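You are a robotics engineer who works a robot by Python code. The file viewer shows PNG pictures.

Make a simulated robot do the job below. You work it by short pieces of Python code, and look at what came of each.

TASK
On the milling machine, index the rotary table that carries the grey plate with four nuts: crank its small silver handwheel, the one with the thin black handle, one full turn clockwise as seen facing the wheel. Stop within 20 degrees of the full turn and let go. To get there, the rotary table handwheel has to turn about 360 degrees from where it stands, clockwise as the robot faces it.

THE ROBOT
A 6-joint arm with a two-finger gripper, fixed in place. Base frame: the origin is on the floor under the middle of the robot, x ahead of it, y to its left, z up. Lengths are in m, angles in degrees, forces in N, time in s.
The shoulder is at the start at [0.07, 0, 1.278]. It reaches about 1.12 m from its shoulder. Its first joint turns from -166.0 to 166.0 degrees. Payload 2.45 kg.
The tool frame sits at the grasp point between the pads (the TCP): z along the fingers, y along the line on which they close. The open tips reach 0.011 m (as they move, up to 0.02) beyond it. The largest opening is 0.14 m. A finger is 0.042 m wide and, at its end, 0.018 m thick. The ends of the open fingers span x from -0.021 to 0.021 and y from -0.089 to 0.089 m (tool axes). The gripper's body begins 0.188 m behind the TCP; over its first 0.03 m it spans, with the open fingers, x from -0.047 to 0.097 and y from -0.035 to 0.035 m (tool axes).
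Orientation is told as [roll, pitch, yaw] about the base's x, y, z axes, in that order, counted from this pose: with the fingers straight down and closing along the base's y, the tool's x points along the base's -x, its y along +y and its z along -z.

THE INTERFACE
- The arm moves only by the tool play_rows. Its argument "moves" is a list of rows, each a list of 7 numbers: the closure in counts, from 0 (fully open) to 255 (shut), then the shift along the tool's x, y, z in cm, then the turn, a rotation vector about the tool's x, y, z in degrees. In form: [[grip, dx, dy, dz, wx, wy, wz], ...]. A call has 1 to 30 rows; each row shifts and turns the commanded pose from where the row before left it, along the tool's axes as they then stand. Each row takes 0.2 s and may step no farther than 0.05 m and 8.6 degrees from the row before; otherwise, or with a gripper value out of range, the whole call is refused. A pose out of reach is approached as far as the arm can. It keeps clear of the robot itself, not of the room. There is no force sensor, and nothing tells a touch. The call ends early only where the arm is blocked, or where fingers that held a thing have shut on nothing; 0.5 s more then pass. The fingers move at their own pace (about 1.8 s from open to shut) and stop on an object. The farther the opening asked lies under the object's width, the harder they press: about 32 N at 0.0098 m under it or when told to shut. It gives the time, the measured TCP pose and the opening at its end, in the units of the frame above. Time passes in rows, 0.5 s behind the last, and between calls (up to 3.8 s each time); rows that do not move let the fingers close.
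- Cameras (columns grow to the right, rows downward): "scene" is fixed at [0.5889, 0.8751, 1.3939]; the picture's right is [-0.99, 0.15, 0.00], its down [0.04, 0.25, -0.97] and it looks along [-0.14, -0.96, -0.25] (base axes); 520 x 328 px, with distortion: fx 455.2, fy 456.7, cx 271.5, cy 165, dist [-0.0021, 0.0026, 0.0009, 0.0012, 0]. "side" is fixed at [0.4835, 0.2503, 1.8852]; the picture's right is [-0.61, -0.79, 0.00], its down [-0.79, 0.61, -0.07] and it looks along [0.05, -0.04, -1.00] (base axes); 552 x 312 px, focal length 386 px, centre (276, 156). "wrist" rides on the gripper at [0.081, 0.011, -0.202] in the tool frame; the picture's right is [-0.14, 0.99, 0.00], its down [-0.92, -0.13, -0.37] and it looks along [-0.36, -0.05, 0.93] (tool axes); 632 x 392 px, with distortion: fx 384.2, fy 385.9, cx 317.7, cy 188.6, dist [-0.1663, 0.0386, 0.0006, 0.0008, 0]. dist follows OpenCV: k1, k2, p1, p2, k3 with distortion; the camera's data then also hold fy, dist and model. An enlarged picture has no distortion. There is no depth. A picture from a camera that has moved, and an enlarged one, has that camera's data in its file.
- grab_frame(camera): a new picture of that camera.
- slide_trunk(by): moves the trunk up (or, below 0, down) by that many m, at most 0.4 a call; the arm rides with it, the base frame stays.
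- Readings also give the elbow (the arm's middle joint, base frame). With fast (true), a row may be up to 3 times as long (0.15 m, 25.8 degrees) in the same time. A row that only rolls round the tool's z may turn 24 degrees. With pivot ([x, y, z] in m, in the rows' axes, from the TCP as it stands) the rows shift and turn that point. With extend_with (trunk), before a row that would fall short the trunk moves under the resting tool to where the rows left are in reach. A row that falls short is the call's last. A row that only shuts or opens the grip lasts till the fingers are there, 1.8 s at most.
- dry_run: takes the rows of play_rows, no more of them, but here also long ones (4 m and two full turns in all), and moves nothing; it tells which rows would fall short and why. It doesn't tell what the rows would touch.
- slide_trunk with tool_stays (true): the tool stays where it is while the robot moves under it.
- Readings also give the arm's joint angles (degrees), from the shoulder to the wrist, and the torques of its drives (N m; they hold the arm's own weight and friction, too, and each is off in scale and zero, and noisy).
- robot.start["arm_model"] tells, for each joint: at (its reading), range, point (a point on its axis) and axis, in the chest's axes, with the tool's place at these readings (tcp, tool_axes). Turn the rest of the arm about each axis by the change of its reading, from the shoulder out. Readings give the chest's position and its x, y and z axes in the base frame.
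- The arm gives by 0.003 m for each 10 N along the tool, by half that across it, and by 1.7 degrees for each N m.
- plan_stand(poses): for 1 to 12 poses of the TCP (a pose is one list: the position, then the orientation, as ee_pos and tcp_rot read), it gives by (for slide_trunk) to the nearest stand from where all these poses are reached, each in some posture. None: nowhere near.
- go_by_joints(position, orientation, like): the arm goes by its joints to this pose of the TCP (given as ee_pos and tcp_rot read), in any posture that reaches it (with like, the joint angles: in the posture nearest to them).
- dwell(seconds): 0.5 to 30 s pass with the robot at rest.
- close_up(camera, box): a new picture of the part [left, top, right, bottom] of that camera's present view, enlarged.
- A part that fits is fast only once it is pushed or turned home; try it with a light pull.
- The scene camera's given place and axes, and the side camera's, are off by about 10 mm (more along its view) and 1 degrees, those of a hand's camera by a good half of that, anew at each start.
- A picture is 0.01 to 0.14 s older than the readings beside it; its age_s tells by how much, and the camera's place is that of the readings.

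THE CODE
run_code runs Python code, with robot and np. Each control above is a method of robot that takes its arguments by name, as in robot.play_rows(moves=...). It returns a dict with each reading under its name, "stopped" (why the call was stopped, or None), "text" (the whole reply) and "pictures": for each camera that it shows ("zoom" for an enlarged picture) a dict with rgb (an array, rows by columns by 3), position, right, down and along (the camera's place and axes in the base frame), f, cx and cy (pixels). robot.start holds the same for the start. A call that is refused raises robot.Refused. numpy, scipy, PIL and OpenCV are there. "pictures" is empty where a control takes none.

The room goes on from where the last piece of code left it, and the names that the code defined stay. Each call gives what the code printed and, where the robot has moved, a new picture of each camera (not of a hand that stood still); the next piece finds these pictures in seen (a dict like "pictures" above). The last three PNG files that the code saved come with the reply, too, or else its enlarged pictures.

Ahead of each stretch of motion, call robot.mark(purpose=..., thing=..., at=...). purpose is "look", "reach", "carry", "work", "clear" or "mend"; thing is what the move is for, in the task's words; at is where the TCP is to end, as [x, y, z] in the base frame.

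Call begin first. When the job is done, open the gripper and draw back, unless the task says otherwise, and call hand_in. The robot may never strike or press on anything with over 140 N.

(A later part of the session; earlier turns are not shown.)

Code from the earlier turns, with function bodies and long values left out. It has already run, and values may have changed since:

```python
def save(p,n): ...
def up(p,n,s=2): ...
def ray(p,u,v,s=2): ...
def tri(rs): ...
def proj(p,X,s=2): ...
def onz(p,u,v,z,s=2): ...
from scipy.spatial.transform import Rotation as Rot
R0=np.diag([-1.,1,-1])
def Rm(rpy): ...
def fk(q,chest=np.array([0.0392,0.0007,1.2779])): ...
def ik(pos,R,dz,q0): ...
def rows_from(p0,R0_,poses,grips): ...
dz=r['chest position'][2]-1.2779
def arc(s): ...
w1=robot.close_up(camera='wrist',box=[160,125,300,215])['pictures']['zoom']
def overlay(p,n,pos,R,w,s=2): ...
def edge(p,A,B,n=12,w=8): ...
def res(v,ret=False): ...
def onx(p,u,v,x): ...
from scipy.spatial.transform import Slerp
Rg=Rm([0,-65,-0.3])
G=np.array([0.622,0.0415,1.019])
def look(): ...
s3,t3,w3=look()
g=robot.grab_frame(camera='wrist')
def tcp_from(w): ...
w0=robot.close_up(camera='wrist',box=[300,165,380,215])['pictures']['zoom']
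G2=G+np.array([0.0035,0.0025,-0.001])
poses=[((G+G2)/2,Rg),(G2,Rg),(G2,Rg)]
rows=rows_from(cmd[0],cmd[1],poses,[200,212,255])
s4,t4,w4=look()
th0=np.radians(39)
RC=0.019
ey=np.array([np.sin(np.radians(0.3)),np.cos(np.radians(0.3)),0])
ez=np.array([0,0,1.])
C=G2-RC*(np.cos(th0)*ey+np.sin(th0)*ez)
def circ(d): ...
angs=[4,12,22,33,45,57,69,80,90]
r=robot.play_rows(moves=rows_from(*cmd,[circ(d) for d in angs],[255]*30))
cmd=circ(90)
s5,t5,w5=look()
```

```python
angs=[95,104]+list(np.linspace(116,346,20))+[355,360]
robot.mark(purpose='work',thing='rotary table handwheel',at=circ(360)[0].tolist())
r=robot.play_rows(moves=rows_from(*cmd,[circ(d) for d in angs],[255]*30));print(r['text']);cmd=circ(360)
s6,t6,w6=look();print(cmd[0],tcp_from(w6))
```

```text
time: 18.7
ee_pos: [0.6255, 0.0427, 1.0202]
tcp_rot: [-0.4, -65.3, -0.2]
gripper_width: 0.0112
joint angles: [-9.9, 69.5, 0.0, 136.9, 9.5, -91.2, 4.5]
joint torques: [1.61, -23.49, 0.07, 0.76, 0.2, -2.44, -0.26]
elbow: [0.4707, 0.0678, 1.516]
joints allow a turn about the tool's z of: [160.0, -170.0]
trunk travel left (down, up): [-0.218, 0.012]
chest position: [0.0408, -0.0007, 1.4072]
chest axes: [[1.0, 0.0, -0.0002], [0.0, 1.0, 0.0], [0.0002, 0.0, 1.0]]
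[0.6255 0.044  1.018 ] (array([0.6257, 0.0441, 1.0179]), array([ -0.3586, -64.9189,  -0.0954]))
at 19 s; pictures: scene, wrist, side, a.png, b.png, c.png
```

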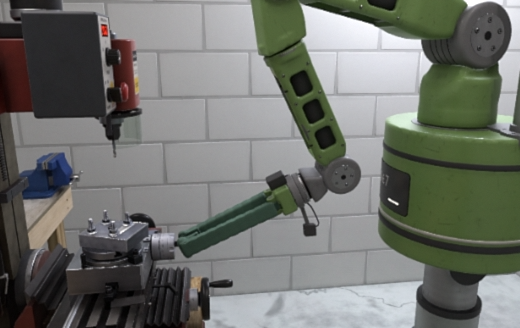

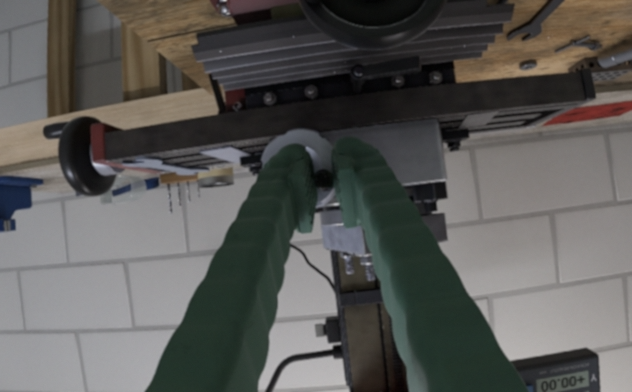

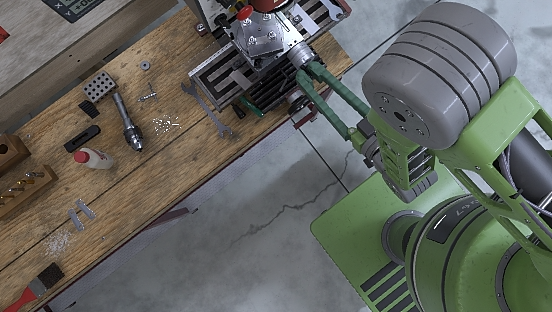

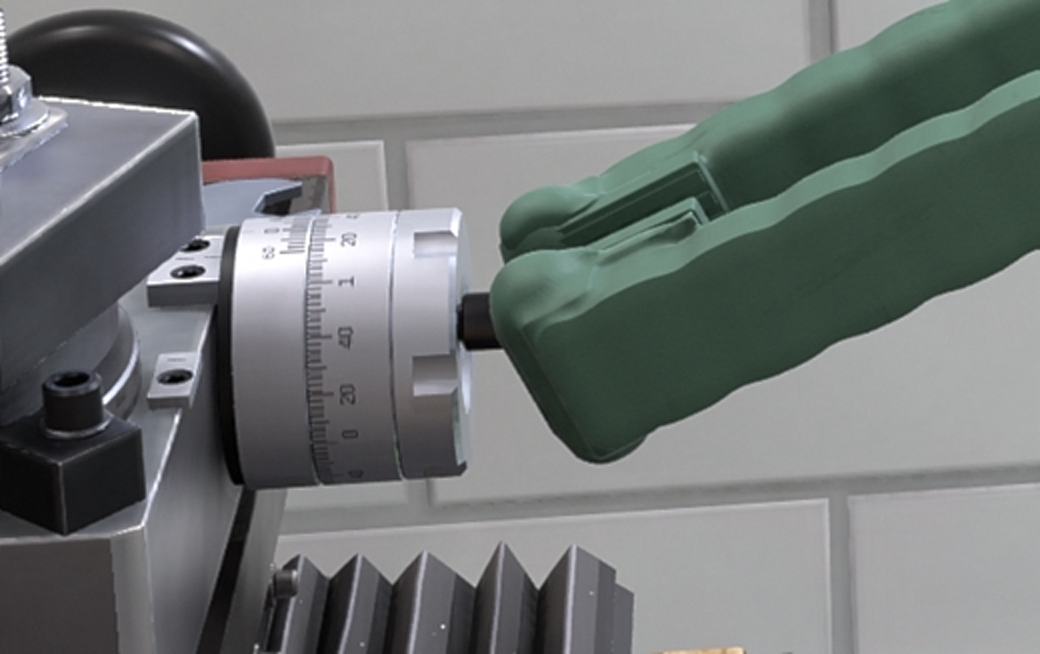

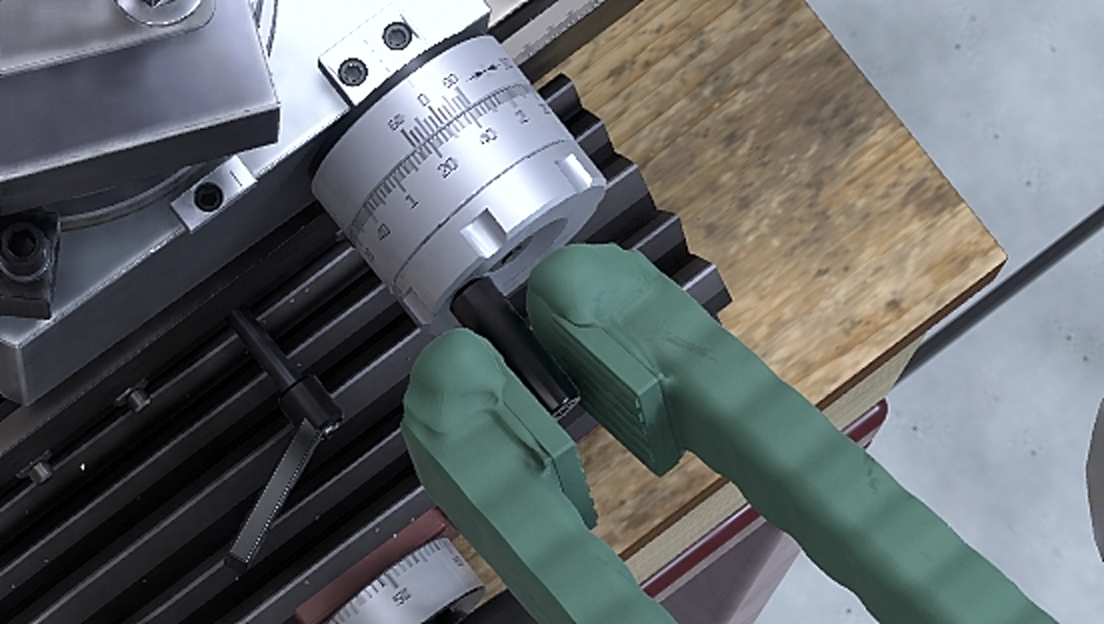

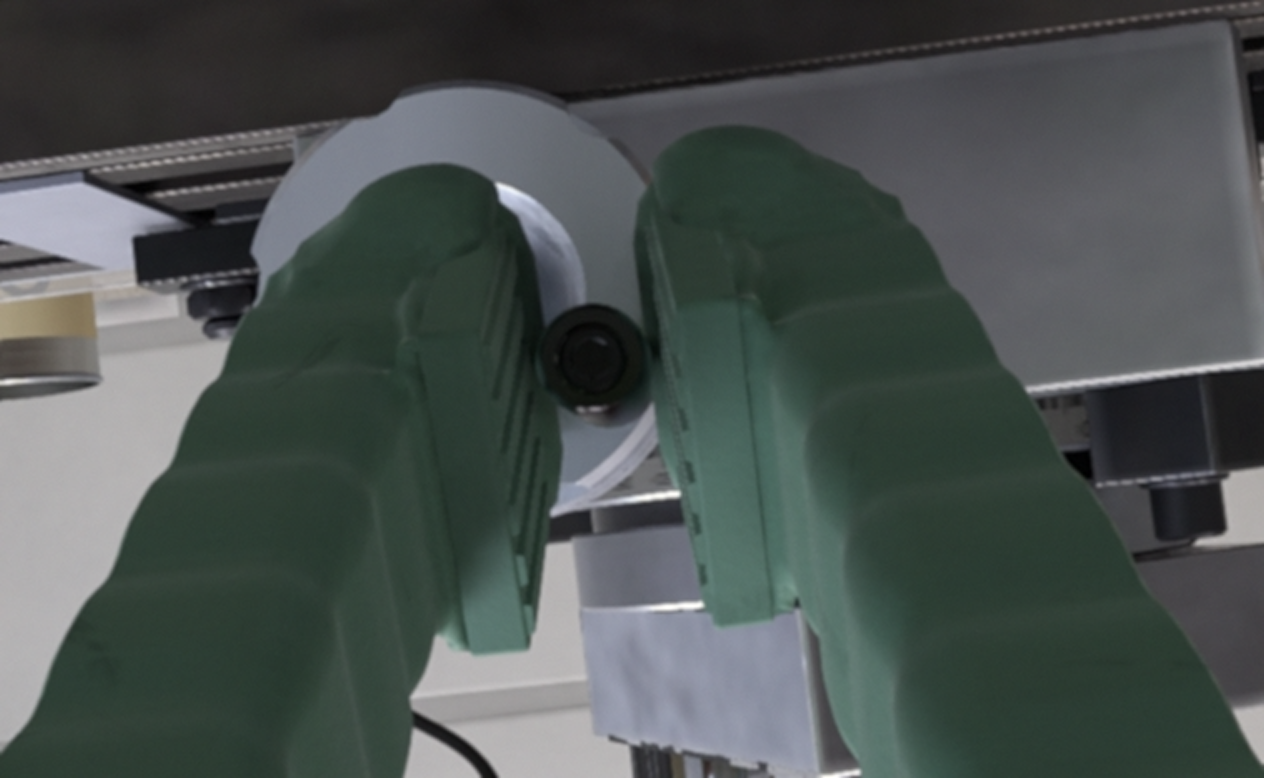

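```python
end=arc(0.62)
Bz=[G2,np.array([0.56,0.036,1.025]),np.array([0.595,0.07,1.035]),end[0]]
sl=Slerp([0,1],Rot.from_matrix([Rg,end[1]]))
N=14;poses=[];gr=[];q=np.array(r['joint angles'])
for u in np.arange(1,N+1)/N:
    s_=u*u*(3-2*u)
    p=(1-s_)**3*Bz[0]+3*s_*(1-s_)**2*Bz[1]+3*s_*s_*(1-s_)*Bz[2]+s_**3*Bz[3]
    poses.append((p,Rg));gr.append(180*(1-np.clip((u-0.3)/0.55,0,1)));q,_=ik(p,Rg,dz,q);print(p,round(gr[-1]),q.round(0))
rows=[[185,0,0,0,0,0,0]]+rows_from(*cmd,poses,gr)
d=robot.dry_run(moves=rows)['text'];print(d)
if 'every row' in d:
    robot.mark(purpose='clear',thing='rotary table handwheel',at=end[0].tolist())
    r=robot.play_rows(moves=rows);print(r['text'])
    s7=robot.close_up(camera='scene',box=[135,212,225,277])['pictures']['zoom']
    t7=robot.close_up(camera='side',box=[275,38,335,82])['pictures']['zoom']
    c7=robot.close_up(camera='side',box=[170,0,380,140])['pictures']['zoom']
    up(s7,'a.png');up(t7,'b.png');up(c7,'c.png')
```

```text
[0.6227 0.0437 1.0183] 180 [-10.  70.   0. 137.   9. -91.   4.]
[0.6155 0.0431 1.0192] 180 [-10.  70.  -0. 138.   9. -93.   5.]
[0.6062 0.043  1.0207] 180 [-10.  70.   0. 139.   9. -94.   5.]
[0.597  0.0447 1.0228] 180 [-11.  71.  -0. 140.  10. -96.   6.]
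[0.5894 0.0493 1.0259] 161 [-12.  71.  -0. 142.  11. -96.   7.]
[0.5839 0.0581 1.0301] 138 [-15.  70.   0. 142.  14. -97.   8.]
[0.5802 0.0717 1.0358] 115 [-18.  69.   0. 143.  17. -96.  10.]
[0.5771 0.0904 1.043 ] 91 [-23.  68.   0. 143.  21. -94.  12.]
[0.5737 0.1135 1.0517] 68 [-28.  66.   0. 144.  26. -91.  13.]
[0.5691 0.1395 1.0614] 44 [-34.  63.   0. 143.  31. -88.  15.]
[0.5634 0.1658 1.0712] 21 [-39.  61.   0. 143.  35. -84.  15.]
[0.5574 0.189  1.0798] 0 [-44.  59.  -0. 142.  40. -81.  15.]
[0.5526 0.2054 1.086 ] 0 [-47.  58.   0. 142.  43. -79.  14.]
[0.5507 0.2115 1.0883] 0 [-48.  57.  -0. 142.  44. -78.  14.]
every row is in reach
time: 22.9
ee_pos: [0.549, 0.211, 1.0903]
tcp_rot: [0.1, -65.2, -0.5]
gripper_width: 0.14
joint angles: [-48.4, 57.1, 0.0, 141.9, 44.2, -78.5, 14.5]
joint torques: [2.25, -20.47, -0.05, 0.6, 0.14, -1.33, -0.17]
elbow: [0.3163, 0.2773, 1.599]
joints allow a turn about the tool's z of: [150.0, -180.0]
trunk travel left (down, up): [-0.218, 0.012]
chest position: [0.0405, -0.0008, 1.4072]
chest axes: [[1.0, 0.0, 0.0001], [0.0, 1.0, 0.0], [-0.0001, 0.0, 1.0]]
at 23 s; pictures: scene, wrist, side, a.png, b.png, c.png
```

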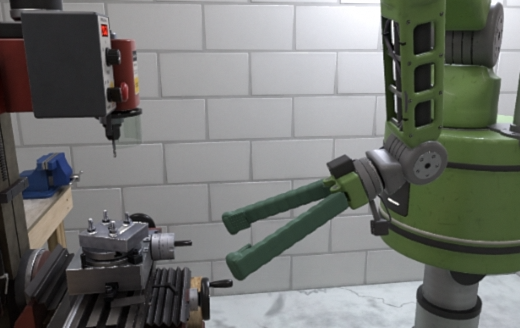

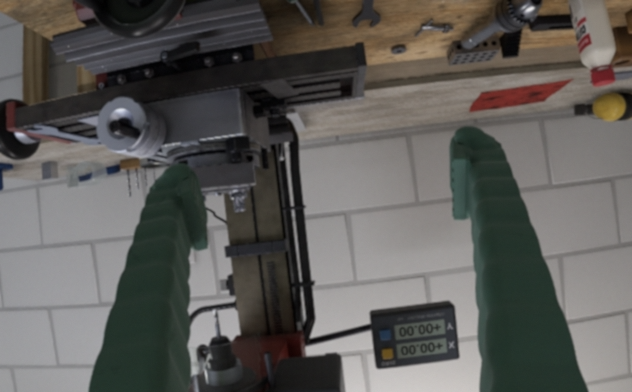

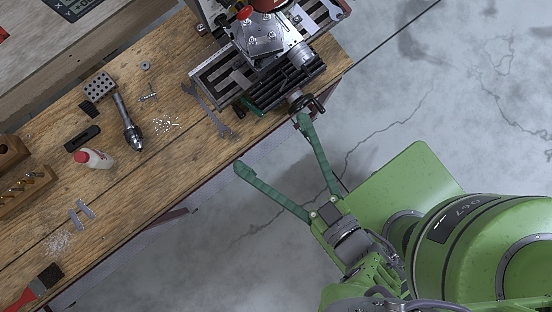

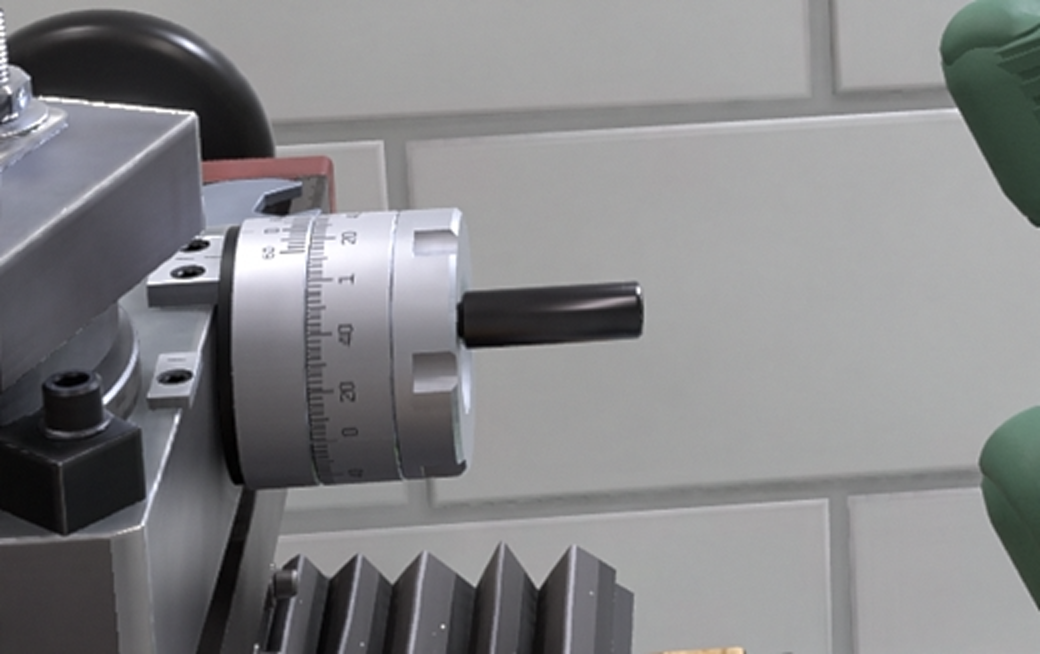

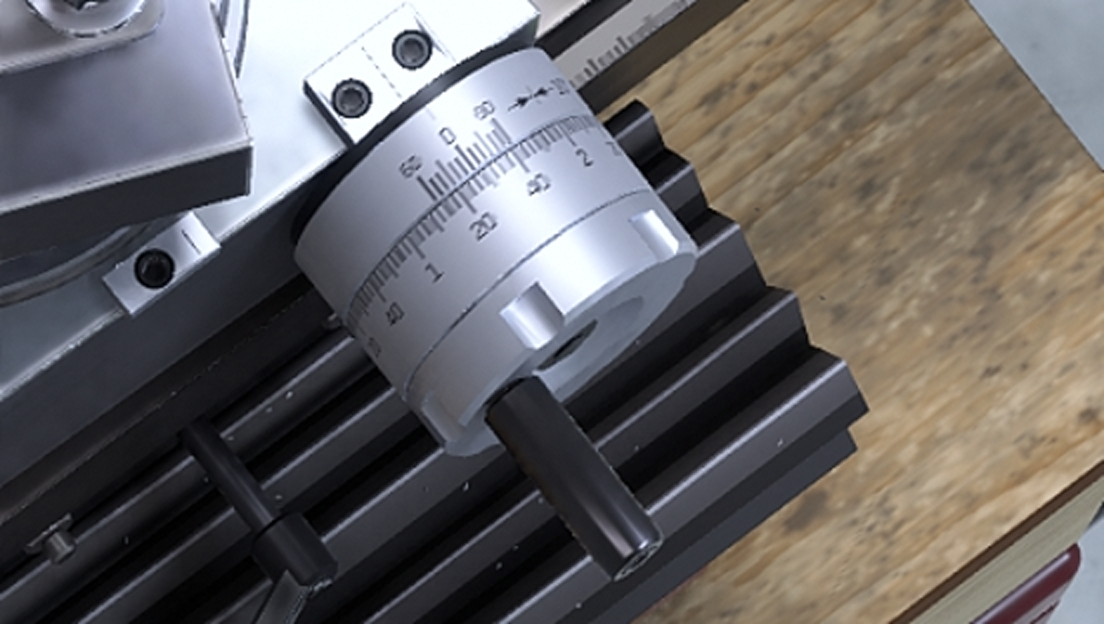

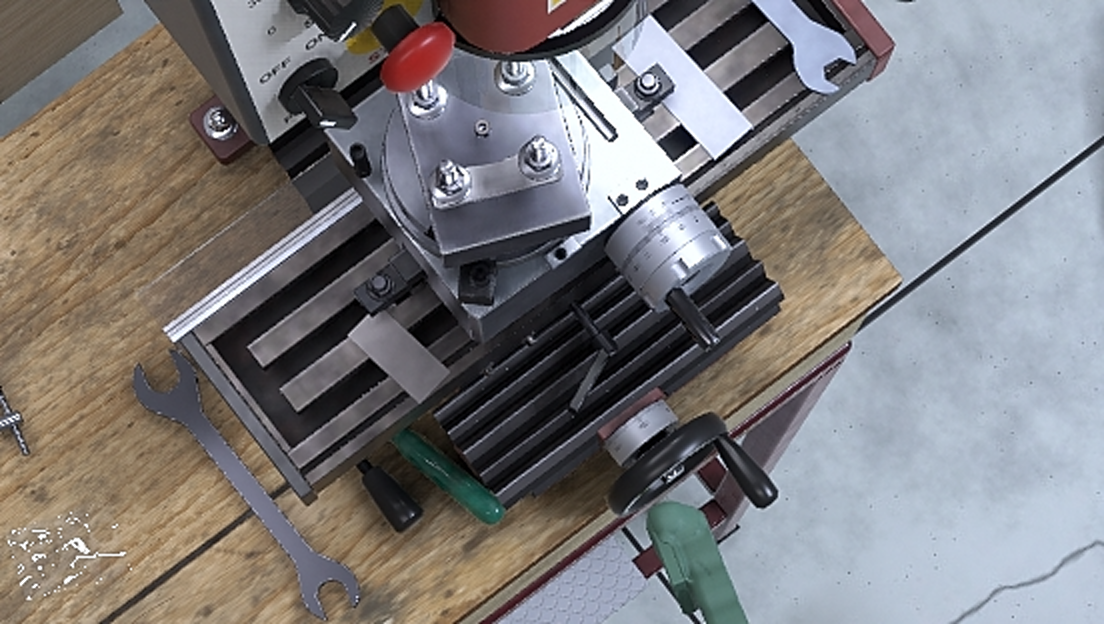

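Request:
hand_in()

```text
Handed in.
```

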